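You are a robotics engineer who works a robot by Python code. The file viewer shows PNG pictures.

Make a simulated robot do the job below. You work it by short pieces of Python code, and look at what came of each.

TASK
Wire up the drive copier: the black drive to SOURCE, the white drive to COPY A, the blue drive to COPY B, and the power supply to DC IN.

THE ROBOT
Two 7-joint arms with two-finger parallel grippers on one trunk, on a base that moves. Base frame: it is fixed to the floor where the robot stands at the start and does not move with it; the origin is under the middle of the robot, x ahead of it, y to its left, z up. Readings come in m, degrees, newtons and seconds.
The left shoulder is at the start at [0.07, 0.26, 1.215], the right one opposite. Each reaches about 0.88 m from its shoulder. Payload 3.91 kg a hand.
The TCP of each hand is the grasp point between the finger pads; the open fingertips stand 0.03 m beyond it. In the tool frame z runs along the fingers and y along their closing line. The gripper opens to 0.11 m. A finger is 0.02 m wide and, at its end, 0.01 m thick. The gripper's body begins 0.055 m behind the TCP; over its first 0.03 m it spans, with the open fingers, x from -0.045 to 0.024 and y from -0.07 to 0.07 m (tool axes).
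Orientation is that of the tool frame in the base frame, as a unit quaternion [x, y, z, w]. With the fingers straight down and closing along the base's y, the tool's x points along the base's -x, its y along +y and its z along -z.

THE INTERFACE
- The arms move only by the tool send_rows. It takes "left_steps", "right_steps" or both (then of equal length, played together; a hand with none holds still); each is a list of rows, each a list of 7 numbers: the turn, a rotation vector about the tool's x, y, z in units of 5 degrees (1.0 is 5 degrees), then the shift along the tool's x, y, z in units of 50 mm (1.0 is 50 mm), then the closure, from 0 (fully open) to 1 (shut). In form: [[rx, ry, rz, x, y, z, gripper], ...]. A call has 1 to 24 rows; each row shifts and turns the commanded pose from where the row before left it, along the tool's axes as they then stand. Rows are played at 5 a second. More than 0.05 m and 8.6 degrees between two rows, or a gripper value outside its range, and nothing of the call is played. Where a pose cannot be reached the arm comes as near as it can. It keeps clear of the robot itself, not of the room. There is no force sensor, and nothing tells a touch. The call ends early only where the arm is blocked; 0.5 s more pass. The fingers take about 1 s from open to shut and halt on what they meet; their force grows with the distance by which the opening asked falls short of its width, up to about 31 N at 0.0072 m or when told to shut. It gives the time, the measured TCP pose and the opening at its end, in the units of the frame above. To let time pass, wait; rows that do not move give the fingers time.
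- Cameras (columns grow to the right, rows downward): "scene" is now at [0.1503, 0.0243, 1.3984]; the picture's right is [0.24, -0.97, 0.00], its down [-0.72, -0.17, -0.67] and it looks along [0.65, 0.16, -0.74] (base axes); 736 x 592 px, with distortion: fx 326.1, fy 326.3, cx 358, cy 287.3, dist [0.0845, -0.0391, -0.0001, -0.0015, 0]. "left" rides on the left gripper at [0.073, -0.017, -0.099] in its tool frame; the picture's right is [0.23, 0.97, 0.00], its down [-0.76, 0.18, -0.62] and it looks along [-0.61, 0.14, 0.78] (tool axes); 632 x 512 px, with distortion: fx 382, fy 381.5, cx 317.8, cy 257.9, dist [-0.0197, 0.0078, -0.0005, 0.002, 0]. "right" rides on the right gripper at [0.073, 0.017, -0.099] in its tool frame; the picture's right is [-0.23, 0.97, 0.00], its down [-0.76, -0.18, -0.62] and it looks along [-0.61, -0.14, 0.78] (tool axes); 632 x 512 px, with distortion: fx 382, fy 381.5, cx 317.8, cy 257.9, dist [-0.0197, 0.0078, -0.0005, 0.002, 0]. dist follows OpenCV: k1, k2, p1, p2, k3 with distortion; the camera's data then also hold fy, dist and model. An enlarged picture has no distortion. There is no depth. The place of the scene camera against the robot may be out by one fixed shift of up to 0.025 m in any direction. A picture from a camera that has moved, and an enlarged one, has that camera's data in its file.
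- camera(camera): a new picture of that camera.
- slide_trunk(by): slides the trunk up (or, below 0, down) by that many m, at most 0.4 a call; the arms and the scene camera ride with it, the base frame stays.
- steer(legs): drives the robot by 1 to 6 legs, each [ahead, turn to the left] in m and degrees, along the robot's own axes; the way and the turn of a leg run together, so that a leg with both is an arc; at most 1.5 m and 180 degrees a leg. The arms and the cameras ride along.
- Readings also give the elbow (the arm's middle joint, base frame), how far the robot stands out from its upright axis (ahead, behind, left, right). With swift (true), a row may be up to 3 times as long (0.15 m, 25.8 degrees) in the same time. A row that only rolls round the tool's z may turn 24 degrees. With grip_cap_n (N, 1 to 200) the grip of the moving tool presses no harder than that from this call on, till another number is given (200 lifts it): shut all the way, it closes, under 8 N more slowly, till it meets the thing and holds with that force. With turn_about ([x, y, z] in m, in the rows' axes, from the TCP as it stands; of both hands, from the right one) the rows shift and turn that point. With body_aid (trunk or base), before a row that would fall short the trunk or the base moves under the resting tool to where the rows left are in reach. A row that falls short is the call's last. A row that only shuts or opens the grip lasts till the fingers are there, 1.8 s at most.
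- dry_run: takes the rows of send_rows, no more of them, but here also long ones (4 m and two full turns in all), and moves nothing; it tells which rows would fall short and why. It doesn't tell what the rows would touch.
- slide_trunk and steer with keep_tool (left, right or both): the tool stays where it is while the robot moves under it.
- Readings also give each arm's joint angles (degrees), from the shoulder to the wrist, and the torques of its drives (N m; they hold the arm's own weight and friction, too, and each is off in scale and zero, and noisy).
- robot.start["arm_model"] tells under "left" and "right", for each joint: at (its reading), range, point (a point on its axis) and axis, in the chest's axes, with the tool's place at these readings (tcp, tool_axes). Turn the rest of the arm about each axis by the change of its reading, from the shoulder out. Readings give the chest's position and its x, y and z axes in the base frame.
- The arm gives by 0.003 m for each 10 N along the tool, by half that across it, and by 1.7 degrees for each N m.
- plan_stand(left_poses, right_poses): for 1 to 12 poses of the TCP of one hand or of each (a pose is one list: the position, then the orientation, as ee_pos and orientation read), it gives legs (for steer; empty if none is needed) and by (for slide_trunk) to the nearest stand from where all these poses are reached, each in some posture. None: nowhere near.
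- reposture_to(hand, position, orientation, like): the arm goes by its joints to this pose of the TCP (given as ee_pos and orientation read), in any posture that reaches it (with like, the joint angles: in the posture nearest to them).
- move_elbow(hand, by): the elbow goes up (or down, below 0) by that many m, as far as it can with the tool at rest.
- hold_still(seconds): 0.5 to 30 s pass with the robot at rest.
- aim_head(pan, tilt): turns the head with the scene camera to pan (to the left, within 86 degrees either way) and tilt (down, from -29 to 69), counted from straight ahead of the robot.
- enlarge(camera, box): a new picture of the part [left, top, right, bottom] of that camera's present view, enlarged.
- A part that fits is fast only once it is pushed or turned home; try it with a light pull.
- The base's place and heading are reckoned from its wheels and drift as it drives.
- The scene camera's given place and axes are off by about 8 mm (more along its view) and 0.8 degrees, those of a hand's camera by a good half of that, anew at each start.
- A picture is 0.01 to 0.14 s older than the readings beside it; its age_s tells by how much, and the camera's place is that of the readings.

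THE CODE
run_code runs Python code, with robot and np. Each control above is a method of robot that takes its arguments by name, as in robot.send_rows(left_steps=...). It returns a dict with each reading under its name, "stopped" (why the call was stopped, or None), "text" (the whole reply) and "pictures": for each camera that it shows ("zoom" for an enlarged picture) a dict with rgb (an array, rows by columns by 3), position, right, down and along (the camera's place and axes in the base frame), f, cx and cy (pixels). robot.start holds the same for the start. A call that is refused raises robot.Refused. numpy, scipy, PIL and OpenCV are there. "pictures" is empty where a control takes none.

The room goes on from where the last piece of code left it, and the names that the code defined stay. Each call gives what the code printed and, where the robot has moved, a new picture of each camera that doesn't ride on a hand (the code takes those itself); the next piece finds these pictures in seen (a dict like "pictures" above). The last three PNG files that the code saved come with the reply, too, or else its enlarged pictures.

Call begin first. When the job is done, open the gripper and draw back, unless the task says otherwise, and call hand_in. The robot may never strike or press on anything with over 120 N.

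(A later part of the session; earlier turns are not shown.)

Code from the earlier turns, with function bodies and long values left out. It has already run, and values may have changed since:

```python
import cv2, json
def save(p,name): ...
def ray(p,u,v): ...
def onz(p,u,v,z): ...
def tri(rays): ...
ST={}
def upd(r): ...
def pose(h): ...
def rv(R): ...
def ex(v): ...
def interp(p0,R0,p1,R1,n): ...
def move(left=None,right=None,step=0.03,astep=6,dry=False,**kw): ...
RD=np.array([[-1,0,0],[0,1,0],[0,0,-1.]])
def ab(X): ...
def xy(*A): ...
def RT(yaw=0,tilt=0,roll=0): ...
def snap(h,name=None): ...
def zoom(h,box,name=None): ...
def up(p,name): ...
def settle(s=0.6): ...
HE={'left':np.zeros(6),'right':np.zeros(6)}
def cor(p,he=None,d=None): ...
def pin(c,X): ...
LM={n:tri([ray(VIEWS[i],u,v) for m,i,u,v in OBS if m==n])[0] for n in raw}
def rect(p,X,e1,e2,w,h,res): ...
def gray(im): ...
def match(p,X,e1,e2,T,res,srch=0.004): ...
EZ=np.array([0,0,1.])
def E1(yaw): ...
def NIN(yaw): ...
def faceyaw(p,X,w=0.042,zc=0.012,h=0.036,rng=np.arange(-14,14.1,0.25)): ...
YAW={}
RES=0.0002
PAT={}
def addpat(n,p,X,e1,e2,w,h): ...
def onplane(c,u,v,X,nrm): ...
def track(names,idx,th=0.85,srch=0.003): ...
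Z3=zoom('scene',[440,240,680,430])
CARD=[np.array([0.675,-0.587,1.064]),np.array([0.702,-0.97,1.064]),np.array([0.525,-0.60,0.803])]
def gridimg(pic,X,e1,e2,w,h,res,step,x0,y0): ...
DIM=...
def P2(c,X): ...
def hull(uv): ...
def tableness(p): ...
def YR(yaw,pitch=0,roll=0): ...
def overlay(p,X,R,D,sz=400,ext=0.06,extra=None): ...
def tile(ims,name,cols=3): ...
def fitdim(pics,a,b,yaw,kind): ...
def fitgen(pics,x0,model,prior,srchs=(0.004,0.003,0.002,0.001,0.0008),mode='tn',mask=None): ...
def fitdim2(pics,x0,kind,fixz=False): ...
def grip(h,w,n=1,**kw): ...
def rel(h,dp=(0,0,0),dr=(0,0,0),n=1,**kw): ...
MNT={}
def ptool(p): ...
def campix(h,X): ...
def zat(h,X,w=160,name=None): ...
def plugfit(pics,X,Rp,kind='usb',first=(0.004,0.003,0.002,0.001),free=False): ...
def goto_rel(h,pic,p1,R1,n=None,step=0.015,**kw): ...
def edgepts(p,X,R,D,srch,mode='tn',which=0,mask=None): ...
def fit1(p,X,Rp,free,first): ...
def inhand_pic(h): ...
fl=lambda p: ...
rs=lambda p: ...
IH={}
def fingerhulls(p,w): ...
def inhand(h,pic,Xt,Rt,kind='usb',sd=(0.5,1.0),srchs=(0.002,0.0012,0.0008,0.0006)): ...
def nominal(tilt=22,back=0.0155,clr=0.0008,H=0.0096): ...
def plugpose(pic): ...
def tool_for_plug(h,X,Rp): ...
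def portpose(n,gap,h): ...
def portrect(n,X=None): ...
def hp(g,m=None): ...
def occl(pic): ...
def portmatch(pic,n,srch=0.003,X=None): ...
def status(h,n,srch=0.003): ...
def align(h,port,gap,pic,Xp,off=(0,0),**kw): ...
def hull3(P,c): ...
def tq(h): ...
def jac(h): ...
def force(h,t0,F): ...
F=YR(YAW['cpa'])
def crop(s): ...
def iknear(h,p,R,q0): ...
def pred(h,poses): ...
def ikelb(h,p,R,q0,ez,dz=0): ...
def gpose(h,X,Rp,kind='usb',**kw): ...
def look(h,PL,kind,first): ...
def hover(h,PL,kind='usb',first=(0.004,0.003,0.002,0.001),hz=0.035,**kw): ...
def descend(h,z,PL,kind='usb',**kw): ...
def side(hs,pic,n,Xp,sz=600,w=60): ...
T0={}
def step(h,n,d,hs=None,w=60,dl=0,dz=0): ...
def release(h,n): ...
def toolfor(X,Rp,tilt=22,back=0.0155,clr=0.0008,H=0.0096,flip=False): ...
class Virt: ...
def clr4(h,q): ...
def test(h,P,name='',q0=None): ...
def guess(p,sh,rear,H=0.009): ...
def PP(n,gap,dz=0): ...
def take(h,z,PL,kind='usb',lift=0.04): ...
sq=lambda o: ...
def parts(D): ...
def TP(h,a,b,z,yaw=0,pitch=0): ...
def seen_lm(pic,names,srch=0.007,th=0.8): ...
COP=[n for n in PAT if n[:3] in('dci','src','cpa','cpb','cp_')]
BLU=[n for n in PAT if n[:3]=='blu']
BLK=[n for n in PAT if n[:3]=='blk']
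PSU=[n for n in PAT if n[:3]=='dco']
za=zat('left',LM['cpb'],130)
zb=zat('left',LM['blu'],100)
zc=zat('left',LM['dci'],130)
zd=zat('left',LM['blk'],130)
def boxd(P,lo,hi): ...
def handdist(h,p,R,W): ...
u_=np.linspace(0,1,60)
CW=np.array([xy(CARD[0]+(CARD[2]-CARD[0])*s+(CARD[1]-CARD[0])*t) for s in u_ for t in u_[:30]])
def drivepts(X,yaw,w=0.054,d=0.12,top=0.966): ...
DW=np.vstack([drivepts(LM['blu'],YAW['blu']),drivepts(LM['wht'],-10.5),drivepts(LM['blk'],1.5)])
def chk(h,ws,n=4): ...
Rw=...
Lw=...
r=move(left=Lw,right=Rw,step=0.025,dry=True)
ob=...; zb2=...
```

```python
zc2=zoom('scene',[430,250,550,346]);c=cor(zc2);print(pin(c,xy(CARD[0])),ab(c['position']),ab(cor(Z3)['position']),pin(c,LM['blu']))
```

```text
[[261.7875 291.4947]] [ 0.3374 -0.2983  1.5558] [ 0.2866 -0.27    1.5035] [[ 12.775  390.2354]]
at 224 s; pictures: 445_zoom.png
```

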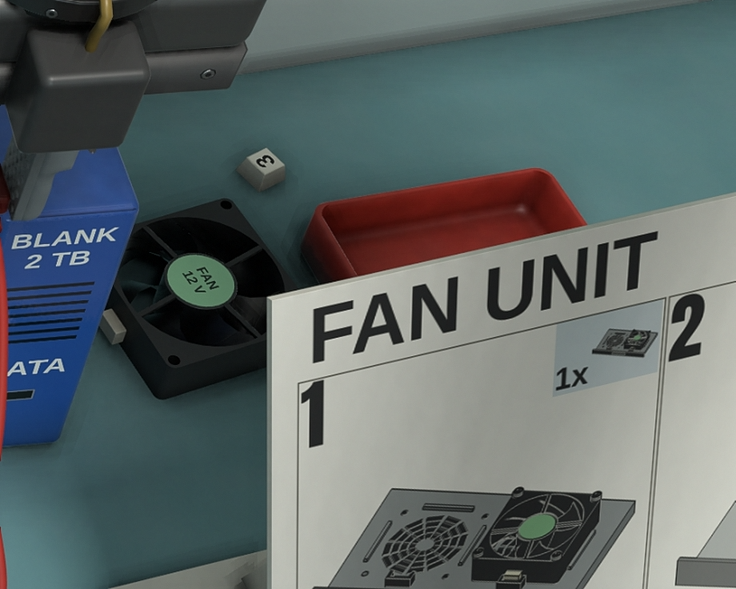

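```python
T0['right']=tq('right')
move(left=Lw[2],right=Rw[2],step=0.012);settle(0.8)
print(ST['left_joint angles'],ST['right_joint angles'],clr4('right',ST['right_joint angles']))
zb3=zat('left',LM['blu'],100);ob+=seen_lm(zb3,BLU);P=snap('left');up(P,'l.png')
zoom('scene',[310,200,510,460],'m.png');
```

```text
left at [ 0.7977 -0.179   0.9522] err mm [0.163  0.3257 1.8084] deg 0.41 w 0.0163
right at [ 0.8706 -0.3357  0.949 ] err mm [-1.091   0.8154  3.317 ] deg 0.11 w 0.0161
[77.3, -4.6, -108.3, 73.2, -67.8, -22.7, 173.4] [86.5, 12.7, -125.8, 72.2, -50.4, 2.0, -33.0] [0.304 0.161 0.098 0.072]
at 228 s; pictures: scene, l.png, m.png
```

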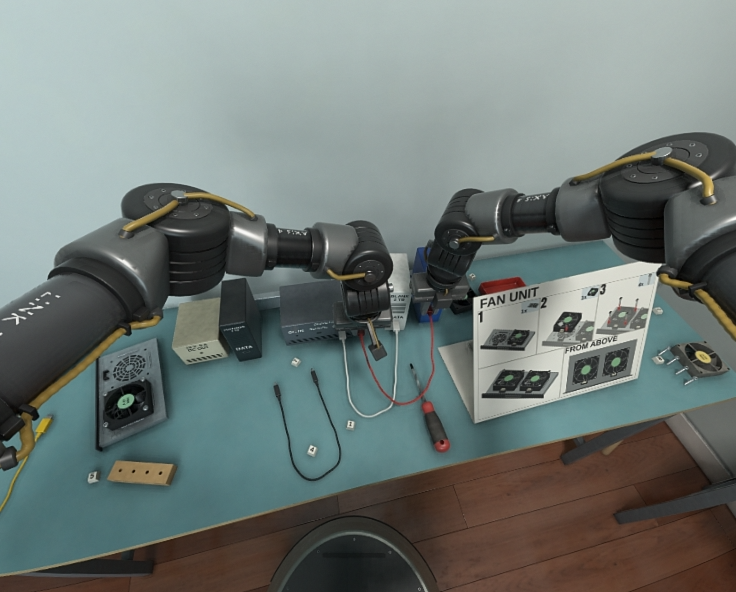

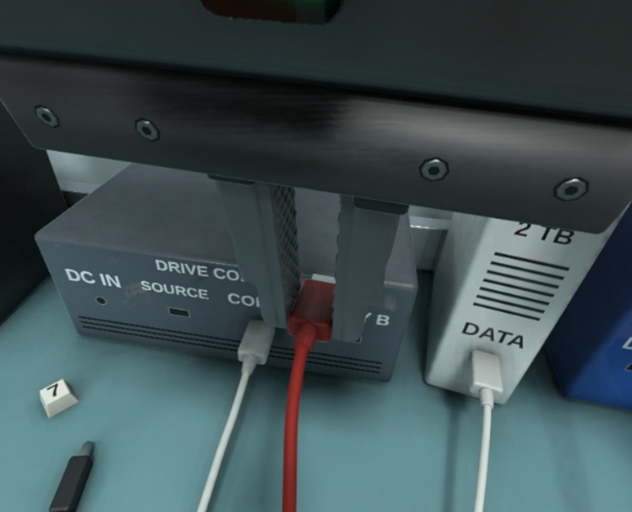

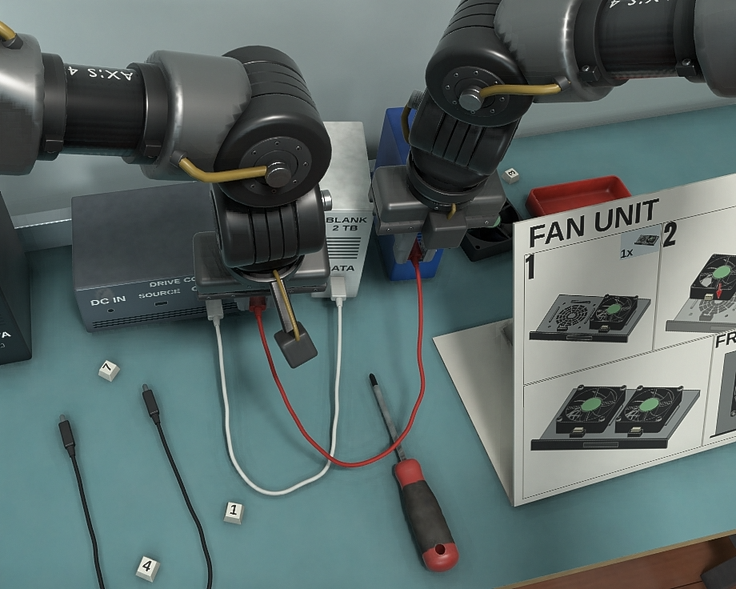

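```python
r=upd(robot.move_elbow(hand='left',by=-0.08));print(ST['left_joint angles'],ab(ST['left_elbow']))
X,R=portpose('cpb',0.018,'left')
move(left=tool_for_plug('left',X+0.012*EZ,R),right=TP('right',0.777,-0.575,0.90,-5),step=0.01)
move(left=tool_for_plug('left',X,R),step=0.01);settle()
print(ST['left_joint angles'],ST['right_joint angles'])
pic,Xp,e,o1=status('left','cpb')
X0,R0_=plugpose(pic);o,R=ptool(pic);o2=inhand('left',pic,*IH['left'][:2],srchs=(0.001,0.0007,0.0006))
tile([o1,o2],'m.png',2)
zoom('scene',[330,280,490,460],'l.png');
```

```text
[61.7, -2.6, -77.8, 67.2, -83.4, -45.6, 157.8] [ 0.6318 -0.1378  1.2162]
left at [ 0.8158 -0.1933  0.8848] err mm [-0.4995  1.2065  0.6959] deg 0.48 w 0.0163
right at [ 0.8768 -0.3498  0.9257] err mm [-0.8025  0.6457  0.017 ] deg 0.09 w 0.0161
left at [ 0.816  -0.1966  0.8721] err mm [-0.2995 -2.0935 -0.0041] deg 0.18 w 0.0163
[56.6, -7.3, -86.5, 52.3, -60.0, -49.3, 145.1] [83.9, 13.0, -127.0, 68.1, -48.2, 2.7, -36.1]
cpb score 0.89 port seen off [-0.      0.0804 -1.0176] tip-port mm [-18.0184  -0.3688   0.123 ] ang [ 0.1526 -0.1097  0.0002]
n [42] med|r| mm 0.054
in hand shift [-0.0604  0.1552  0.0776 -0.0008 -0.8214  0.0795]
at 233 s; pictures: scene, m.png, l.png
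```

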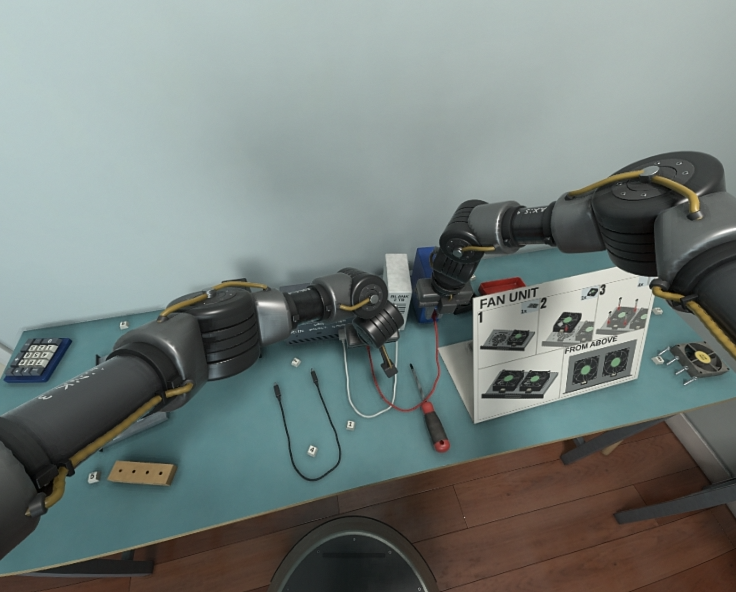

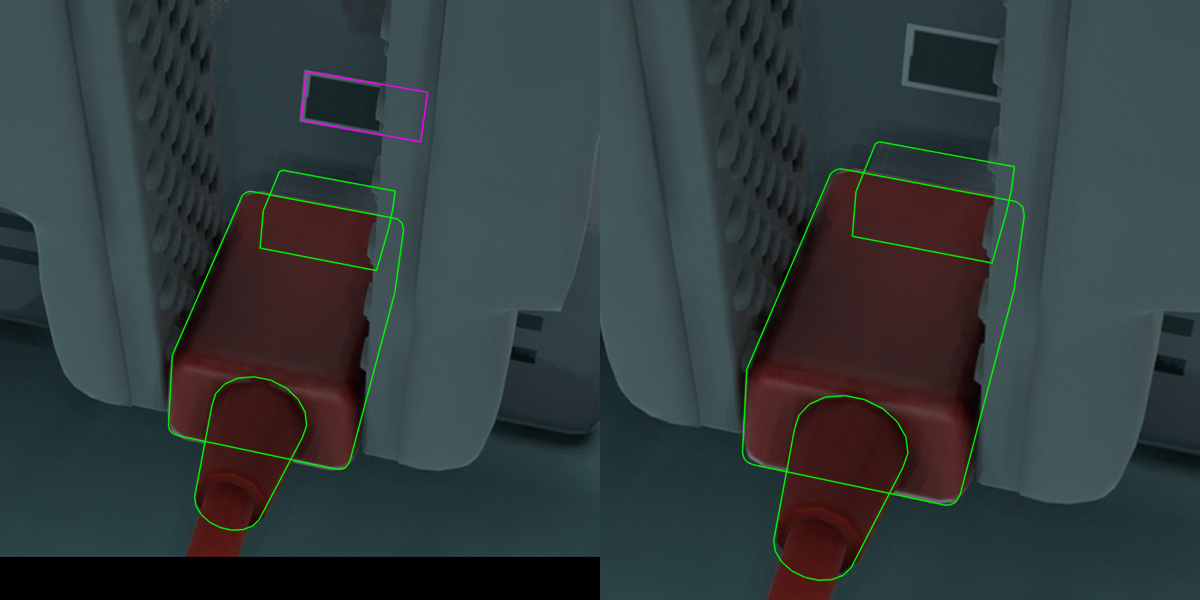

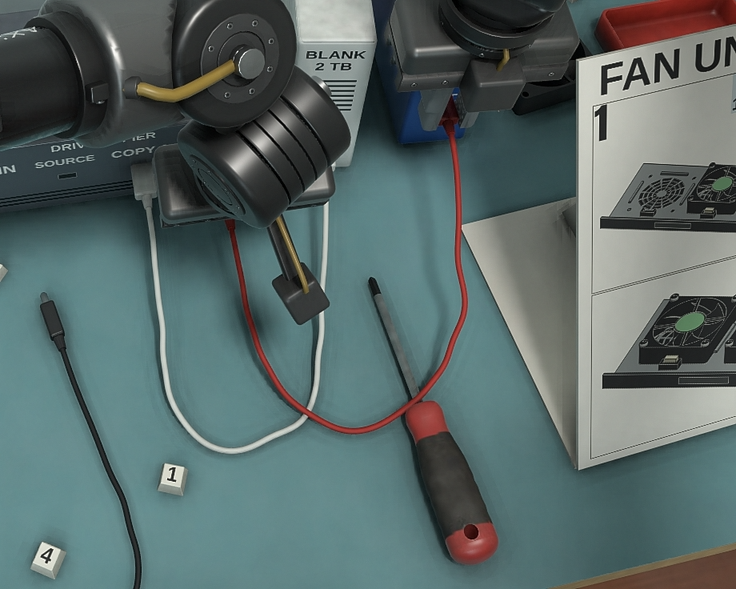

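```python
o2=inhand('left',pic,IH['left'][0],(ex([0,-np.radians(21.7),0])@RD).T,sd=(0.5,0.2),srchs=(0.001,0.0007,0.0006));print(IH['left'][0])
align('left','cpb',0.009,pic,Xp);settle();pic,Xp,e,o1=status('left','cpb')
align('left','cpb',0.004,pic,Xp);settle();pic,Xp,e,o2=status('left','cpb')
tile([o1,o2],'m.png',2)
```

```text
n [42] med|r| mm 0.085
in hand shift [-0.9422 -0.1728  0.5582  0.0471 -0.0263  0.1936]
[-0.0139  0.0021  0.0347]
cpb score 0.77 port seen off [ 0.     -0.3062  1.1044] tip-port mm [-8.4117  0.8312 -0.2768] ang [0.2055 0.0513 0.467 ]
cpb score 0.78 port seen off [-0.      0.7976 -0.1322] tip-port mm [-4.9661 -0.2315 -0.0911] ang [-0.3106  0.0451 -0.1128]
at 236 s; pictures: scene, m.png
```

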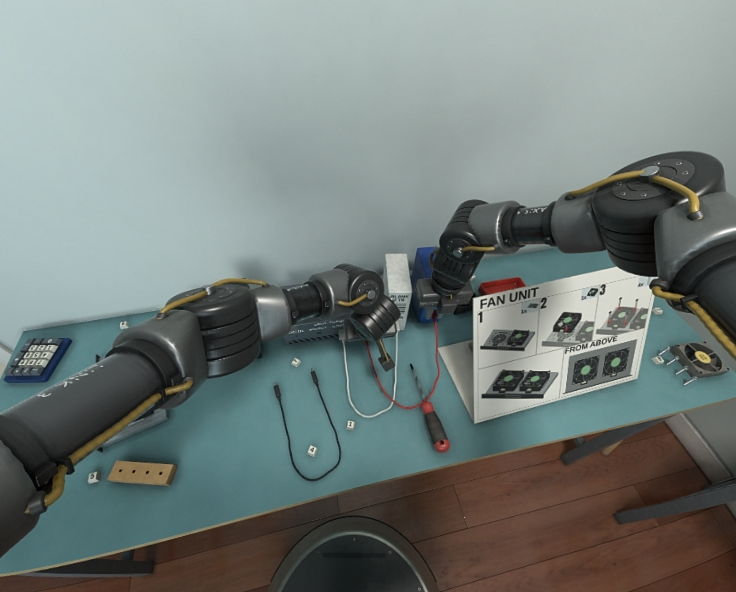

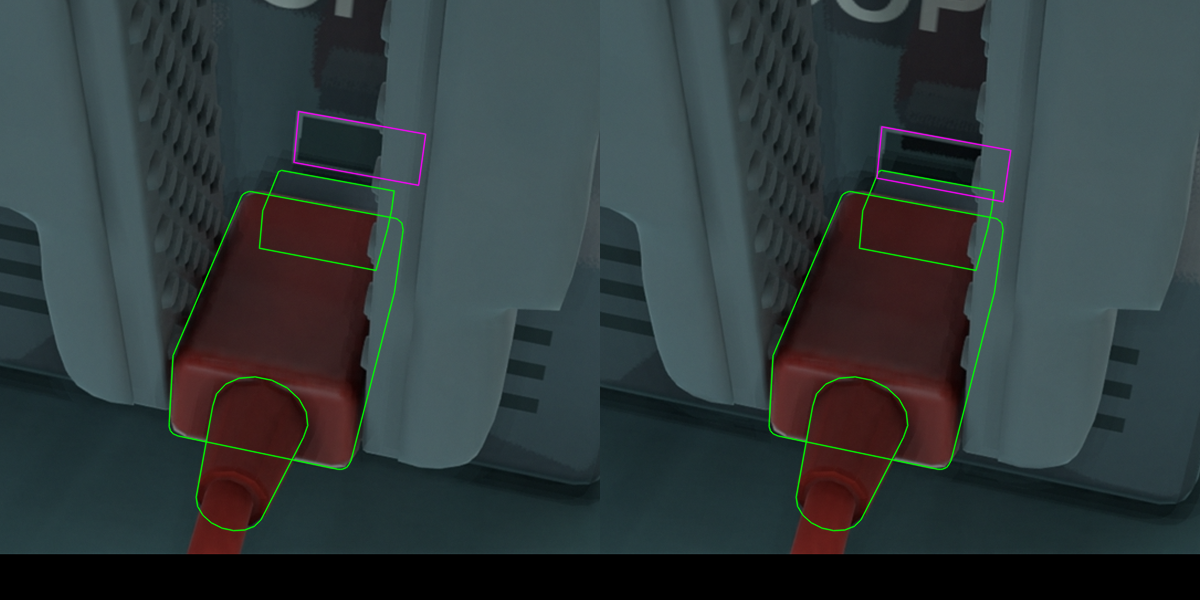

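```python
def alongray(h,d):
    Xt,Rt,k=IH[h];cam=MNT[h][0]+MNT[h][1]@HE[h][:3];v=Xt-cam;IH[h]=(Xt+v/np.linalg.norm(v)*d,Rt,k)
alongray('left',0.0017)
pic,Xp,e,o1=status('left','cpb')
rel('left',YR(-1.5)@[0.0005,-e[1],-e[2]]);settle();pic,Xp,e,o1=status('left','cpb')
T0['left']=tq('left');ims=[]
for d in (0.003,0.003,0.003,0.003):
    g,f,im,own=step('left','cpb',d);ims.append(own)
    if f[0]>8 or abs(f[1])>4 or abs(f[2])>4: break
tile(ims,'m.png',2)
```

```text
cpb score 0.78 port seen off [-0.      0.7942 -0.136 ] tip-port mm [-3.5903 -0.0593 -1.0715] ang [-0.3106  0.0451 -0.1128]
cpb score 0.75 port seen off [-0.     -0.8685  1.5121] tip-port mm [-2.9677 -0.0716 -0.6094] ang [-0.3051  0.0013 -0.1571]
step 3.0 shoulder [-9.6  0.4  0.1] force [ 0.2  0.1 -0.6]
step 3.0 shoulder [-7.1 -0.3 -0.6] force [3.2 0.8 2.6]
step 3.0 shoulder [-5.2  0.6  0.4] force [ 5.8 -0.5  2.7]
step 3.0 shoulder [-3.7  0.1  0.3] force [7.8 0.3 3.5]
at 242 s; pictures: scene, m.png
```

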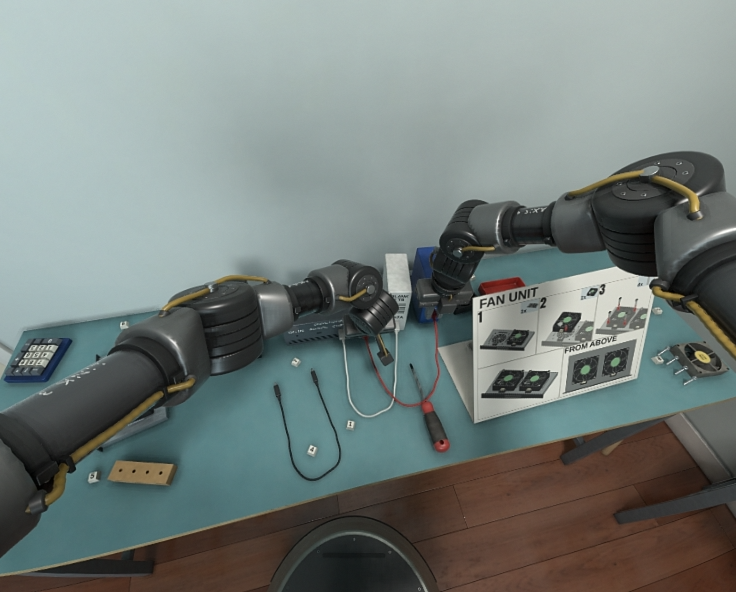

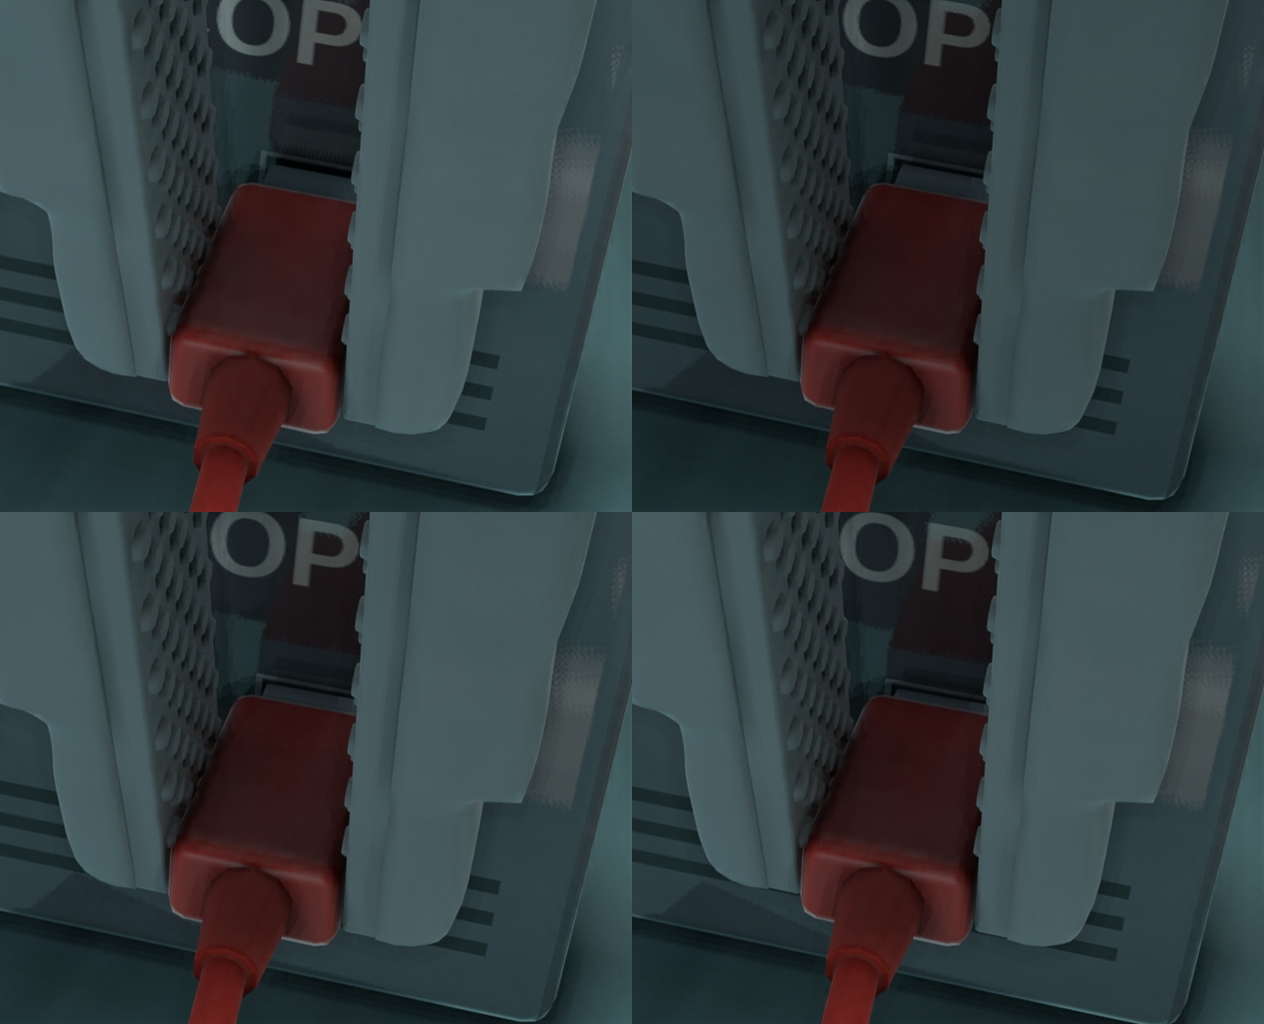

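```python
ims=[];g,f,im,own=step('left','cpb',0.002,dz=-0.0008);ims.append(own)
for d in (0.002,0.002,0.0015,0.0015,0.0015,0.0015):
    g,f,im,own=step('left','cpb',d);ims.append(own)
    if f[0]>15: break
tile(ims[-4:],'m.png',2)
```

```text
step 2.0 shoulder [-1.4  0.6  0.2] force [ 8.7 -0.3  0.2]
step 2.0 shoulder [-0.4  0.2 -1.6] force [8.3 0.  0.8]
step 2.0 shoulder [1.6 0.9 0.4] force [11.4 -0.9  0.2]
step 1.5 shoulder [ 2.1 -0.5  0.2] force [11.   0.9  1.3]
step 1.5 shoulder [ 4.7 -1.7 -0.3] force [11.   2.5  1.7]
step 1.5 shoulder [ 4.1 -3.1 -0.8] force [10.8  3.4  1.6]
step 1.5 shoulder [ 6.2 -3.7  0.2] force [10.6  4.2  1.7]
at 250 s; pictures: scene, m.png
```

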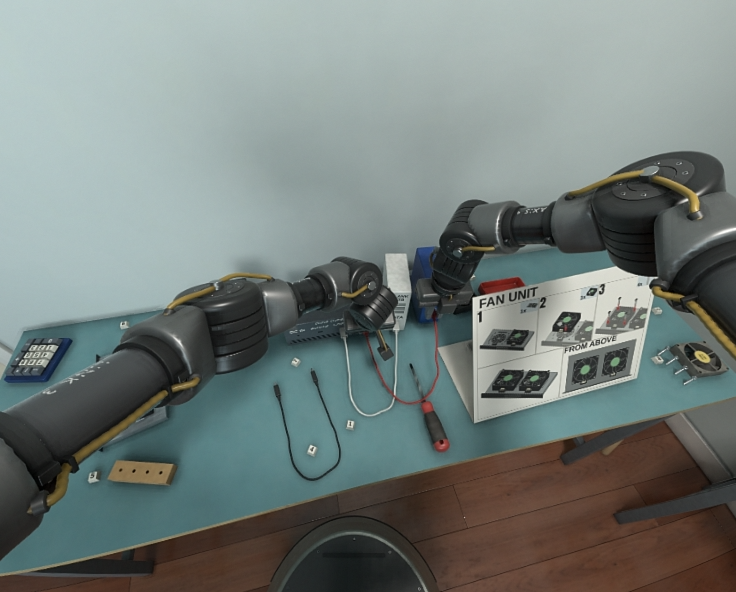

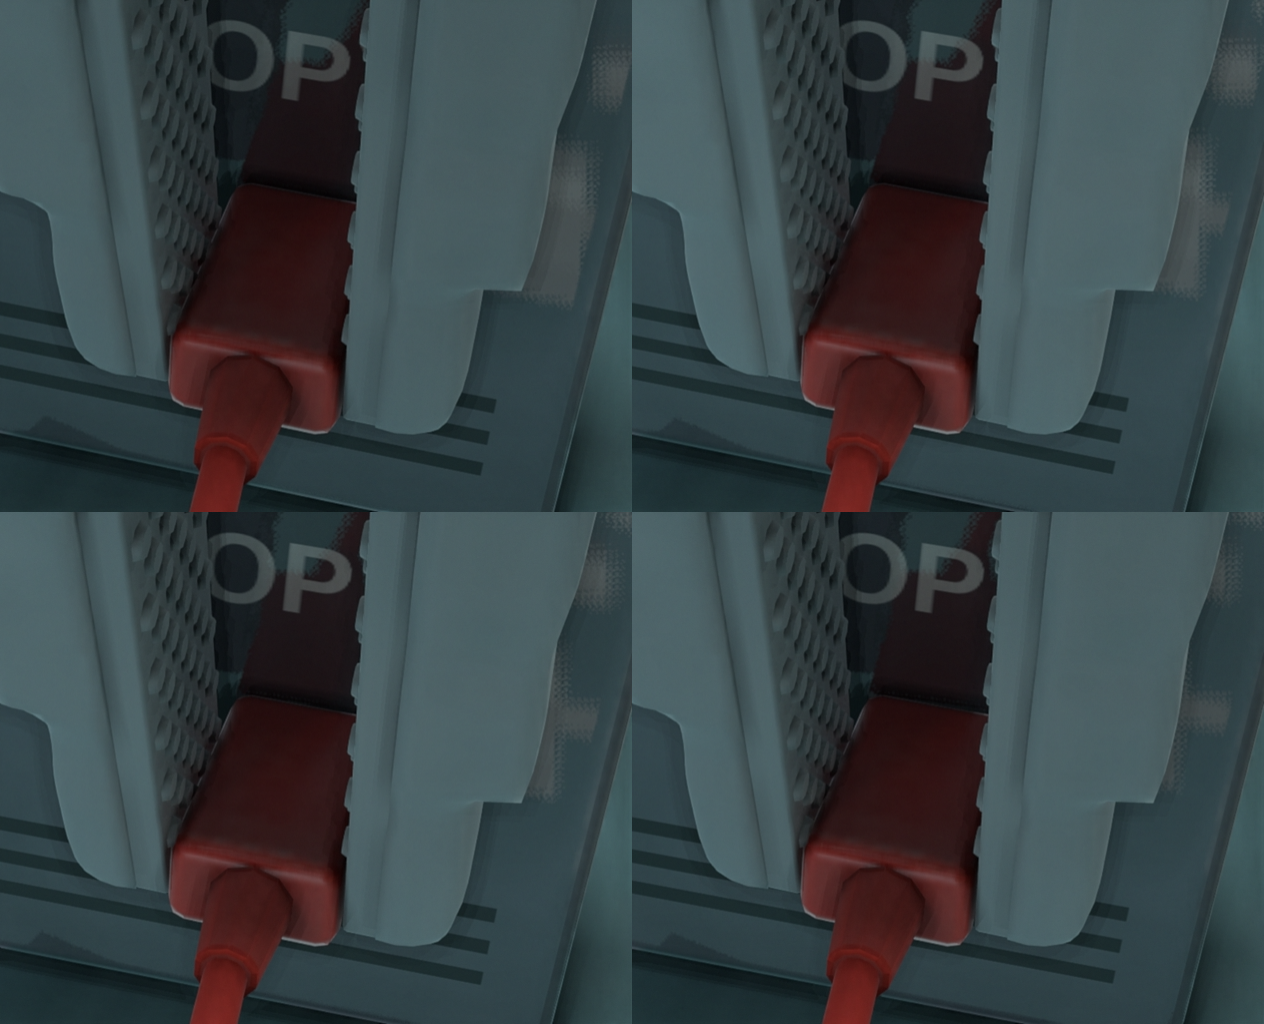

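```python
ims=[];g,f,im,own=step('left','cpb',-0.004,dl=-0.003)
for d in (-0.0015,-0.0015,-0.0015):
    g,f,im,own=step('left','cpb',d)
    if f[0]<-3: break
ims.append(own)
for d in (0.0045,-0.002): g,f,im,own=step('left','cpb',d)
ims.append(own)
release('left','cpb')
ims.append(crop(zat('left',LM['cpb'],120)));P=snap('left');ims.append(crop(P))
tile(ims,'m.png',2)
```

```text
step -4.0 shoulder [ 7.2 -3.6 -1.6] force [5.2 0.7 0.1]
step -1.5 shoulder [ 7.4 -2.9 -1. ] force [-1.   0.8 -0.6]
step -1.5 shoulder [ 6.8 -2.9 -0.5] force [-3.3  1.  -1.6]
step 4.5 shoulder [ 7.  -3.  -0.2] force [ 3.9 -1.2 -1.4]
step -2.0 shoulder [ 6.2 -3.  -0.6] force [ 3.2  0.5 -1. ]
left width 0.0348
at 260 s; pictures: scene, m.png
```

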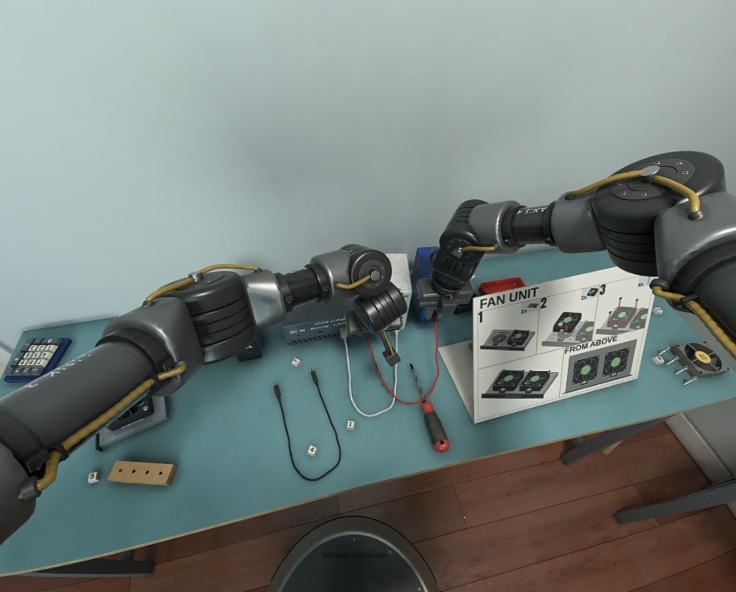

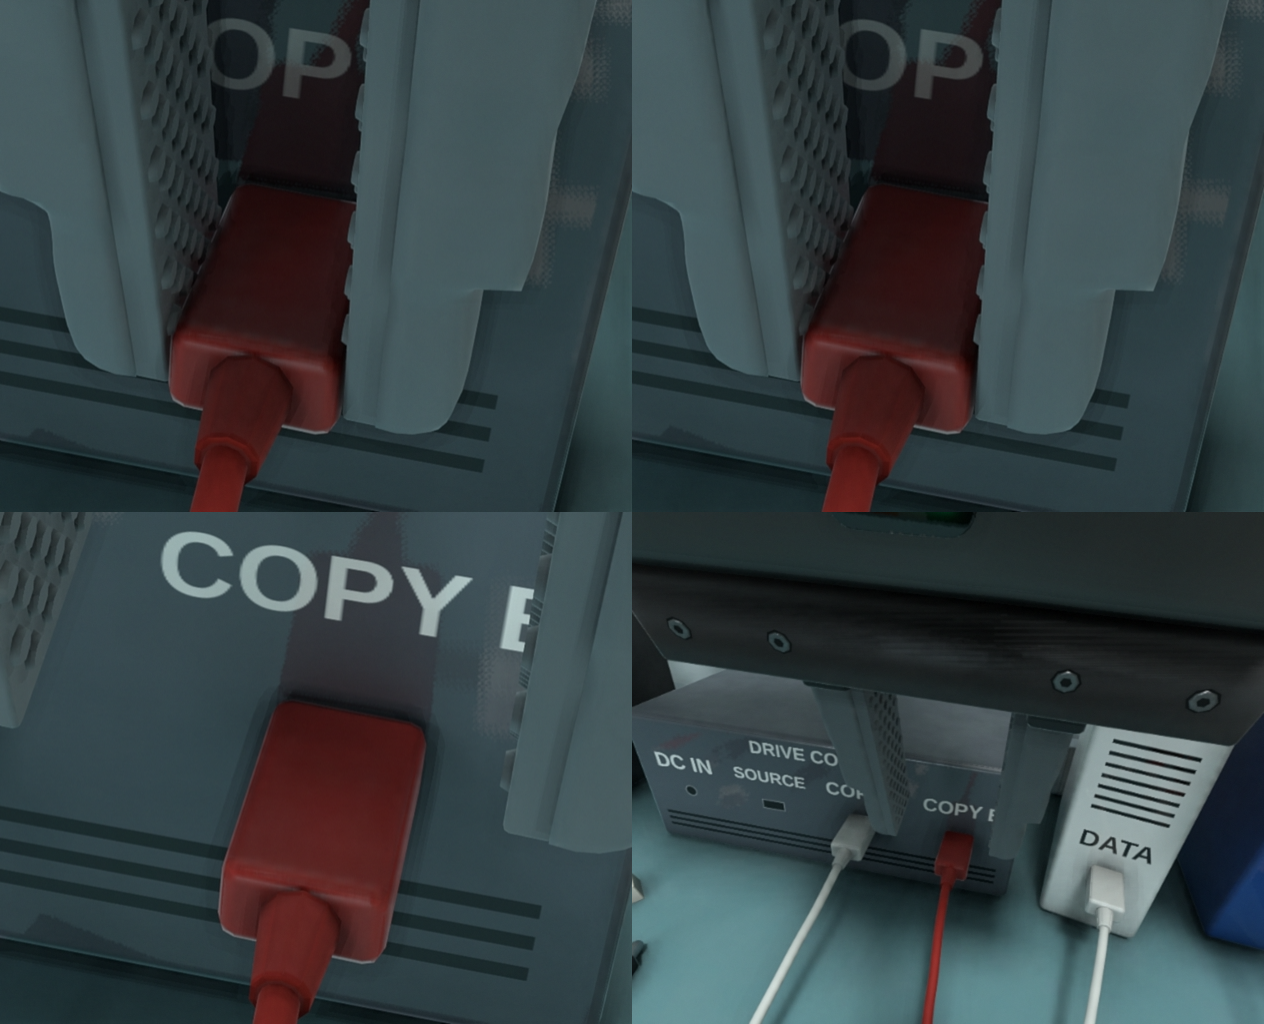

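```python
VA=(xy(0.675,-0.435,0.925),RT(-45,36));VB=(xy(0.725,-0.40,0.94),RT(-72,34))
move(left=(xy(0.71,-0.39,0.95),RT(-15,22)));grip('left',0.09)
chk('left',[VA,VB]);pred('left',[VA,VB])
move(left=VA,step=0.02);settle()
def rplug(): return plugpose(inhand_pic('right'))
Xr,Rr=rplug()
A1=zat('left',LM['blu']+0.028*EZ,170);P=snap('left');up(P,'l.png')
move(left=VB,step=0.02);settle()
B1=zat('left',LM['blu']+0.028*EZ,170)
tile([overlay(p,Xr,Rr,DIM['usb'],600,0.14,[portrect('blu')]) for p in (A1,B1)],'m.png',2)
```

```text
left at [ 0.7887 -0.1874  0.9501] err mm [0.6254 0.0524 0.1   ] deg 0.22 w 0.0348
left width 0.0902
left [ 0.675 -0.435  0.925] card ('body', 118) drives ('fing', 82)
left [ 0.725 -0.4    0.94 ] card ('body', 132) drives ('fing', 55)
left [  64.    4. -105.   88.  -37.  -48.  117.] err 0.00 margin 27 elbow [ 0.65 -0.09  1.21] j5 [ 0.63 -0.31  1.14] card [0.517 0.244 0.172]
left [  71.   13. -108.   84.  -30.  -19.   90.] err 0.00 margin 36 elbow [ 0.67 -0.04  1.26] j5 [ 0.7  -0.25  1.16] card [0.578 0.29  0.218]
left at [ 0.7679 -0.2407  0.9241] err mm [ 1.6187 -0.5689 -0.9   ] deg 0.17 w 0.0902
left at [ 0.8038 -0.1925  0.9412] err mm [-1.3916  0.61    1.2   ] deg 0.11 w 0.0902
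at 266 s; pictures: scene, l.png, m.png
```

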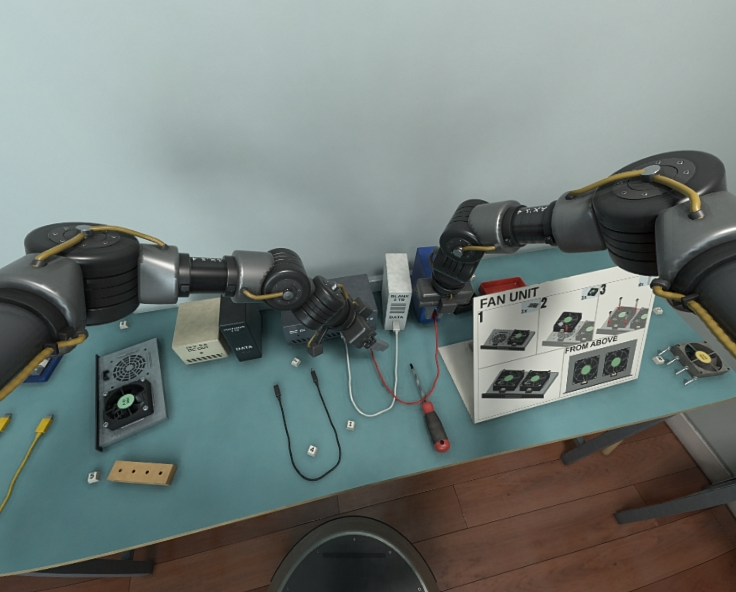

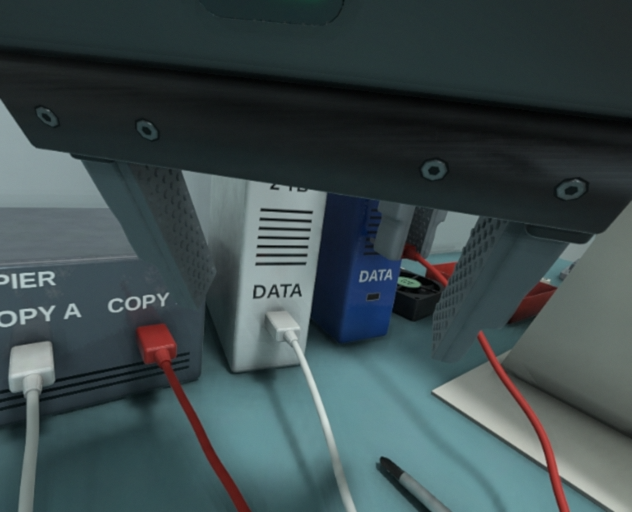

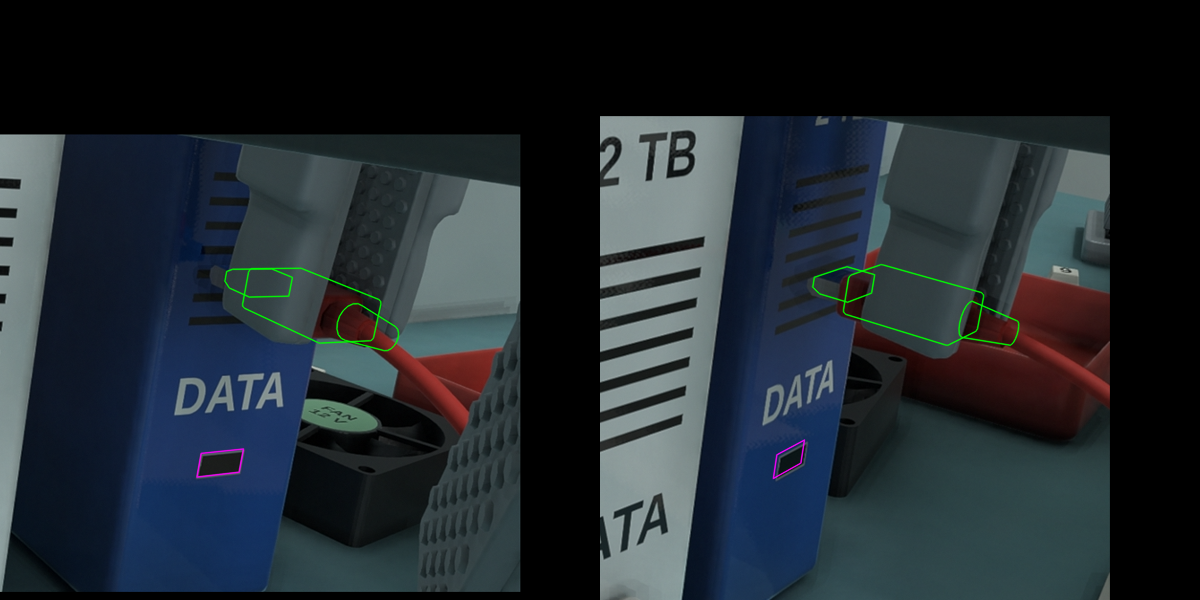

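```python
VA=(xy(0.685,-0.435,0.925),RT(-53,36))
def marks(p,name,step=50):
    im=np.ascontiguousarray(np.asarray(p['rgb']).astype(np.uint8));im=np.clip(im.astype(float)*1.7,0,255).astype(np.uint8);return im
def twoviews(tipX,order='BA'):
    out={}
    for k in order:
        move(left={'A':VA,'B':VB}[k],step=0.02);settle()
        out[k]=(zat('left',tipX,50),zat('left',LM['blu']+0.008*EZ,100))
    return out
tipX=Xr+Rr[:,0]*0.008
TV=twoviews(tipX)
tile([cv2.resize(marks(TV[k][0],''),(632,512)) for k in 'AB'],'m.png',2);print([TV[k][0]['rgb'].shape for k in 'AB'])
for k in 'AB': print(k,faceyaw(TV[k][1],LM['blu'],w=0.04,zc=0.01,h=0.03,rng=np.arange(-9,0,0.1)))
```

```text
left at [ 0.8056 -0.1929  0.9389] err mm [ 0.4084  0.21   -1.1   ] deg 0.31 w 0.0902
left at [ 0.7758 -0.2376  0.9263] err mm [-0.1223 -0.1244  1.3   ] deg 0.37 w 0.0902
[(511, 632, 3), (511, 632, 3)]
A -4.800000000000015
B -5.000000000000014
at 269 s; pictures: scene, m.png
```

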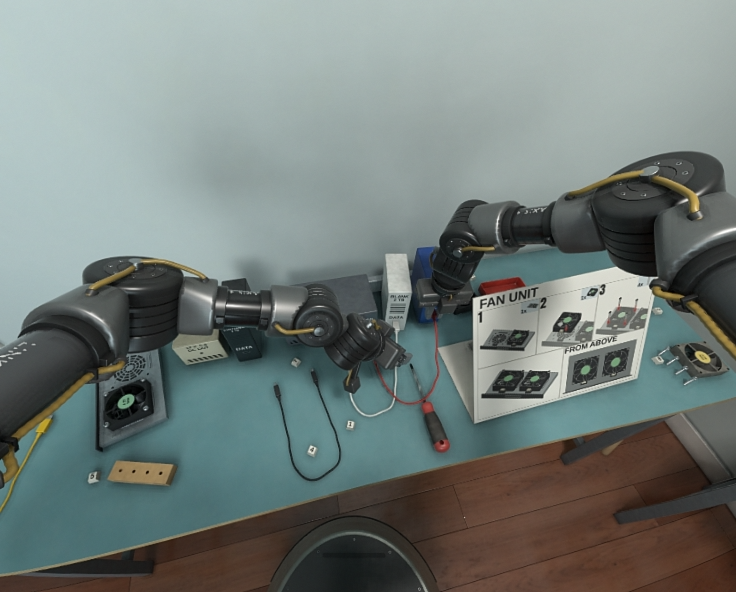

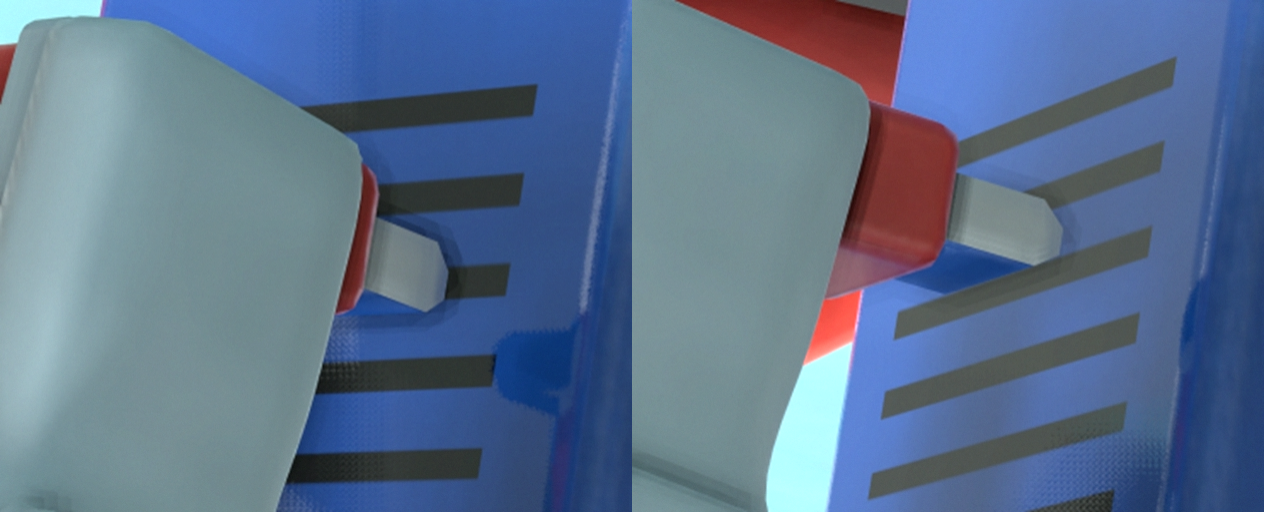

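```python
YAW['blu']=-4.9
def anchor(pw,n='blu',names=None,srch=0.004):
    """shift of the camera that puts the face's label patches where I keep them"""
    c=cor(pw);ds=[]
    for m in names or [n]:
        e1,e2,T=PAT[m];X,sc=match(pw,LM[m],e1,e2,T,RES,srch)
        if sc>0.8: ds.append(LM[m]-X)
    return np.mean(ds,0),len(ds)
# re-seat the label patches relative to the port, from the present two views
for m in BLU[1:]:
    rs_=[]
    for k in 'AB':
        pw=TV[k][1];d,_=anchor(pw);X,sc=match(pw,LM[m],*PAT[m],RES,0.004);rs_.append(X+d-LM[m]);
    print(m,ab(rs_[0])*1e3,ab(rs_[1])*1e3);LM[m]=LM[m]+np.mean(rs_,0)
def nose(TV,px,names=None):
    rays=[]
    for k in px:
        d,n=anchor(TV[k][1],names=names);o,w=ray(cor(TV[k][0]),*px[k]);rays.append((o+d,w));print(k,'anchor',ab(d)*1e3,n)
    X,res=tri(rays);F=YR(YAW['blu']);tip=X+F@[0.001,-0.006,0];e=F.T@(tip-LM['blu']);print('tip-port mm',e*1e3,'res',np.array(res)*1e3);return e
e=nose(TV,{'A':(439,281),'B':(418.75,235.5)})
F=YR(YAW['blu']);Xr,Rr=rplug();print('model says',F.T@(Xr+Rr[:,0]*0.0095-LM['blu'])*1e3,np.degrees(rv(F.T@Rr)))
```

```text
numpy/_core/fromnumeric.py:3860: RuntimeWarning: Mean of empty slice.
  return _methods._mean(a, axis=axis, dtype=dtype,
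numpy/_core/_methods.py:144: RuntimeWarning: invalid value encountered in scalar divide
  ret = ret.dtype.type(ret / rcount)
blu_t0 [nan nan nan] [0.118  1.4195 0.359 ]
blu_t1 [nan nan nan] [0.113  1.3604 0.3679]
blu_t2 [nan nan nan] [0.1104 1.3282 0.3748]
Traceback (most recent call last):
  File "code75", line 21, in <module>
    e=nose(TV,{'A':(439,281),'B':(418.75,235.5)})
  File "code75", line 19, in nose
    d,n=anchor(TV[k][1],names=names);o,w=ray(cor(TV[k][0]),*px[k]);rays.append((o+d,w));print(k,'anchor',ab(d)*1e3,n)
                                                                                                         ~~^^^
  File "code6", line 7, in ab
    def ab(X): return TR().T@np.array(X,float)
                      ~~~~~~^~~~~~~~~~~~~~~~~~
ValueError: matmul: Input operand 1 does not have enough dimensions (has 0, gufunc core with signature (n?,k),(k,m?)->(n?,m?) requires 1)
at 269 s; pictures: none, as the robot has not moved
```

```python
def centre(p,X,yaw,srch=0.003):
    e=E1(yaw)
    for it in range(3):
        T=gray(rect(p,X,e,-EZ,0.018,0.010,0.0001)[0])[::-1,::-1].copy();X2,sc=match(p,X,e,-EZ,T,0.0001,srch);X=(X+X2)/2
    return X,sc
rs_=[]
for p in (TV['A'][1],TV['B'][1],A1,B1,zb,zb2):
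    X,sc=centre(p,LM['blu'],-4.9,0.004);c=cor(p);rs_.append(ray(c,*pin(c,X)[0]));print(sc,ab(X))
Xb,res=tri(rs_);print(ab(Xb),np.array(res)*1e3)
LM['blu']=Xb;pA=TV['A'][1];XA,sc=centre(pA,Xb,-4.9);e_=E1(-4.9)
addpat('blu',pA,XA,e_,-EZ,0.020,0.012)
for k,du in enumerate((-0.012,0,0.012)): addpat('blu_t%d'%k,pA,XA+du*e_+0.019*EZ,e_,-EZ,0.016,0.013)
for m in BLU: LM[m]=LM[m]+Xb-XA
for m in BLU: print(m,match(TV['B'][1],LM[m],*PAT[m],RES,0.004)[1],anchor(TV['B'][1],names=[m])[0]*1e3)
e=nose(TV,{'A':(439,281),'B':(418.75,235.5)},BLU)
F=YR(YAW['blu']);Xr,Rr=rplug();print('model says',F.T@(Xr+Rr[:,0]*0.0095-LM['blu'])*1e3,np.degrees(rv(F.T@Rr)))
```

```text
0.98430705 [ 0.7939 -0.5888  0.846 ]
0.98109233 [ 0.7939 -0.588   0.8465]
0.98715824 [ 0.794  -0.5872  0.8455]
0.98937964 [ 0.7939 -0.5889  0.8447]
0.99223334 [ 0.794  -0.5871  0.8457]
0.9866305 [ 0.7939 -0.5881  0.8443]
[ 0.7931 -0.5867  0.8463] [0.8664 0.8259 0.4964 0.5639 0.601  0.3567]
blu 0.959109 [ 0.0918 -0.4955 -1.051 ]
blu_t0 0.9844575 [ 0.1254 -0.6765 -1.0246]
blu_t1 0.9902518 [ 0.1382 -0.7459 -0.9783]
blu_t2 0.9924657 [ 0.1512 -0.816  -0.9749]
A anchor [ 0.0924  1.0777 -0.1695] 4
B anchor [-0.0594 -0.6926 -1.0072] 4
tip-port mm [-7.8903 15.2762 53.8047] res [0.2238 0.2238]
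model says [-6.7571  9.226  52.1391] [ 0.0698 -0.0206 -0.2043]
at 269 s; pictures: 547_zoom.png
```

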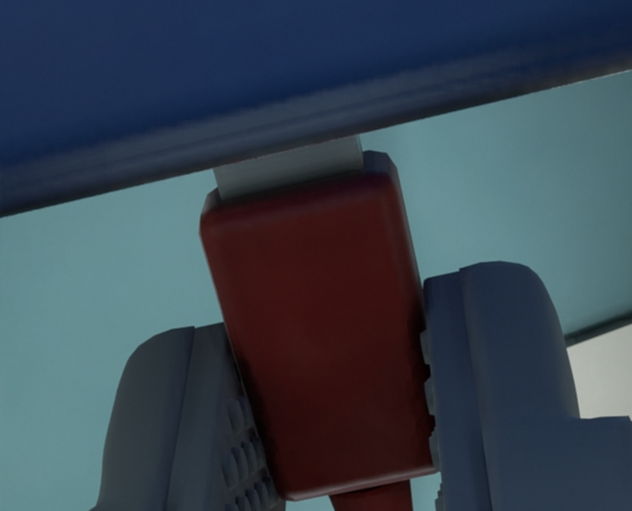

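```python
T0['right']=tq('right')
rel('right',F@[0.002,-0.0147,-0.005],n=4);rel('right',[0,0,-0.03],n=6);settle();print(force('right',T0['right'],F),handdist('right',*pose('right'),CW))
sA=snap('left');
rel('right',[0,0,-0.0185],n=6);settle();print(force('right',T0['right'],F),handdist('right',*pose('right'),CW),clr4('right',ST['right_joint angles']))
TV=twoviews(LM['blu']-0.006*F[:,0],'AB')
tile([cv2.resize(marks(TV[k][0],''),(632,512)) for k in 'AB'],'m.png',2)
P=snap('right');save(P,'r.png')
```

```text
[ 0.2018 -0.1722 -0.9536] ('j6', 14)
[ 0.1103 -0.4145 -0.8145] ('j6', 14) [0.251 0.087 0.057 0.059]
left at [ 0.776  -0.2366  0.9256] err mm [0.0777 0.8756 0.6   ] deg 0.26 w 0.0902
left at [ 0.8055 -0.1939  0.9403] err mm [ 0.3084 -0.79    0.3   ] deg 0.18 w 0.0902
at 278 s; pictures: scene, m.png, r.png
```

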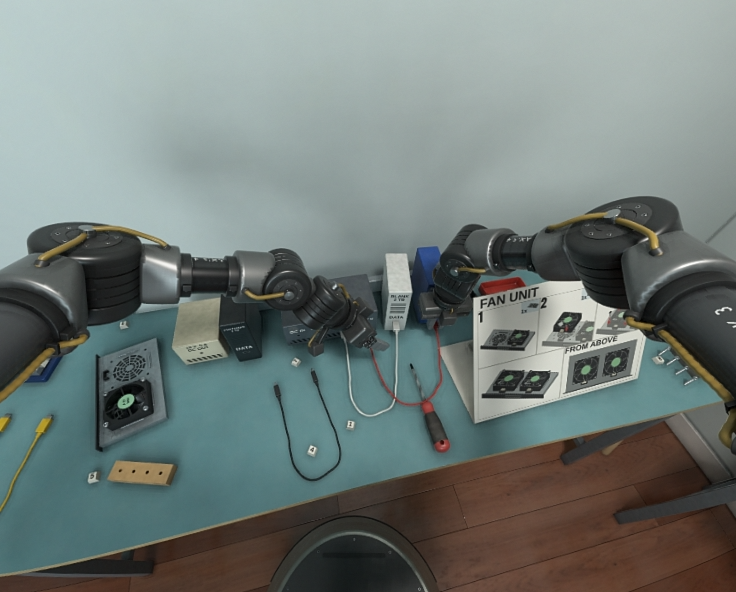

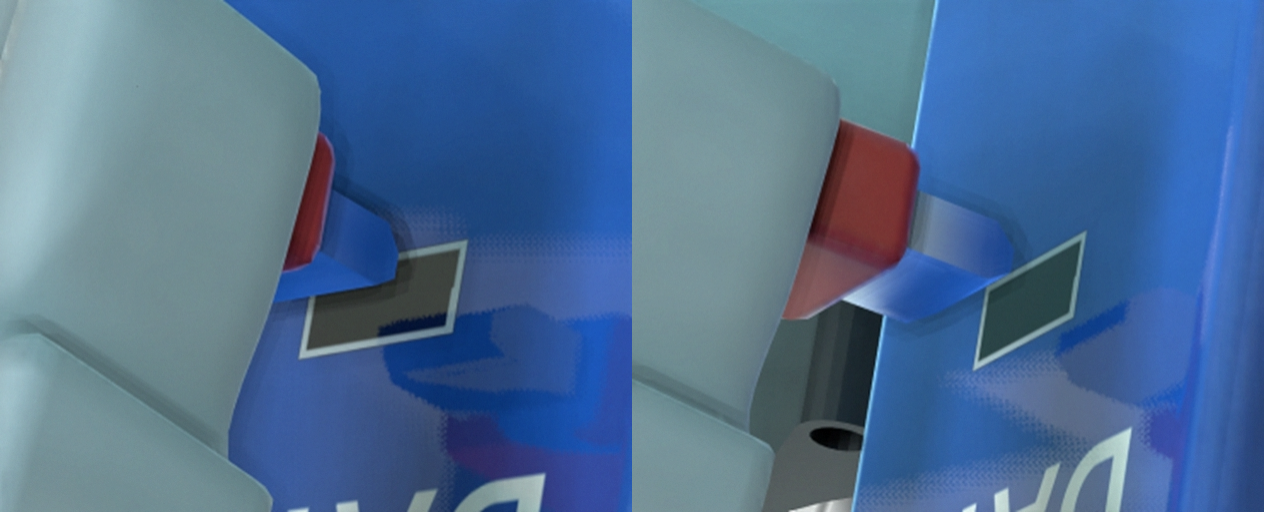

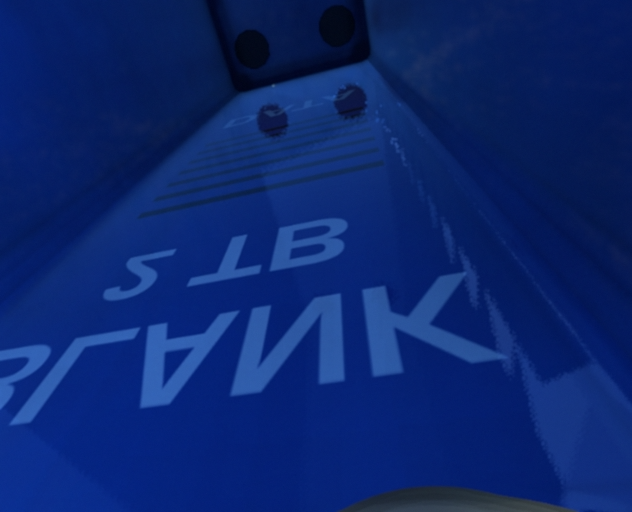

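```python
def mag(p,x0,y0,w=210,k=3):
    im=np.asarray(p['rgb']).astype(np.float32)[y0:y0+w,x0:x0+w];lo,hi=np.percentile(im,1,axis=(0,1)),np.percentile(im,99,axis=(0,1))
    im=np.clip((im-lo)/(hi-lo)*255,0,255).astype(np.uint8);return cv2.resize(im,None,fx=k,fy=k,interpolation=cv2.INTER_CUBIC)
tile([mag(TV['A'][0],280,160),mag(TV['B'][0],260,170)],'m.png',2)
```

```text
at 278 s; pictures: m.png
```

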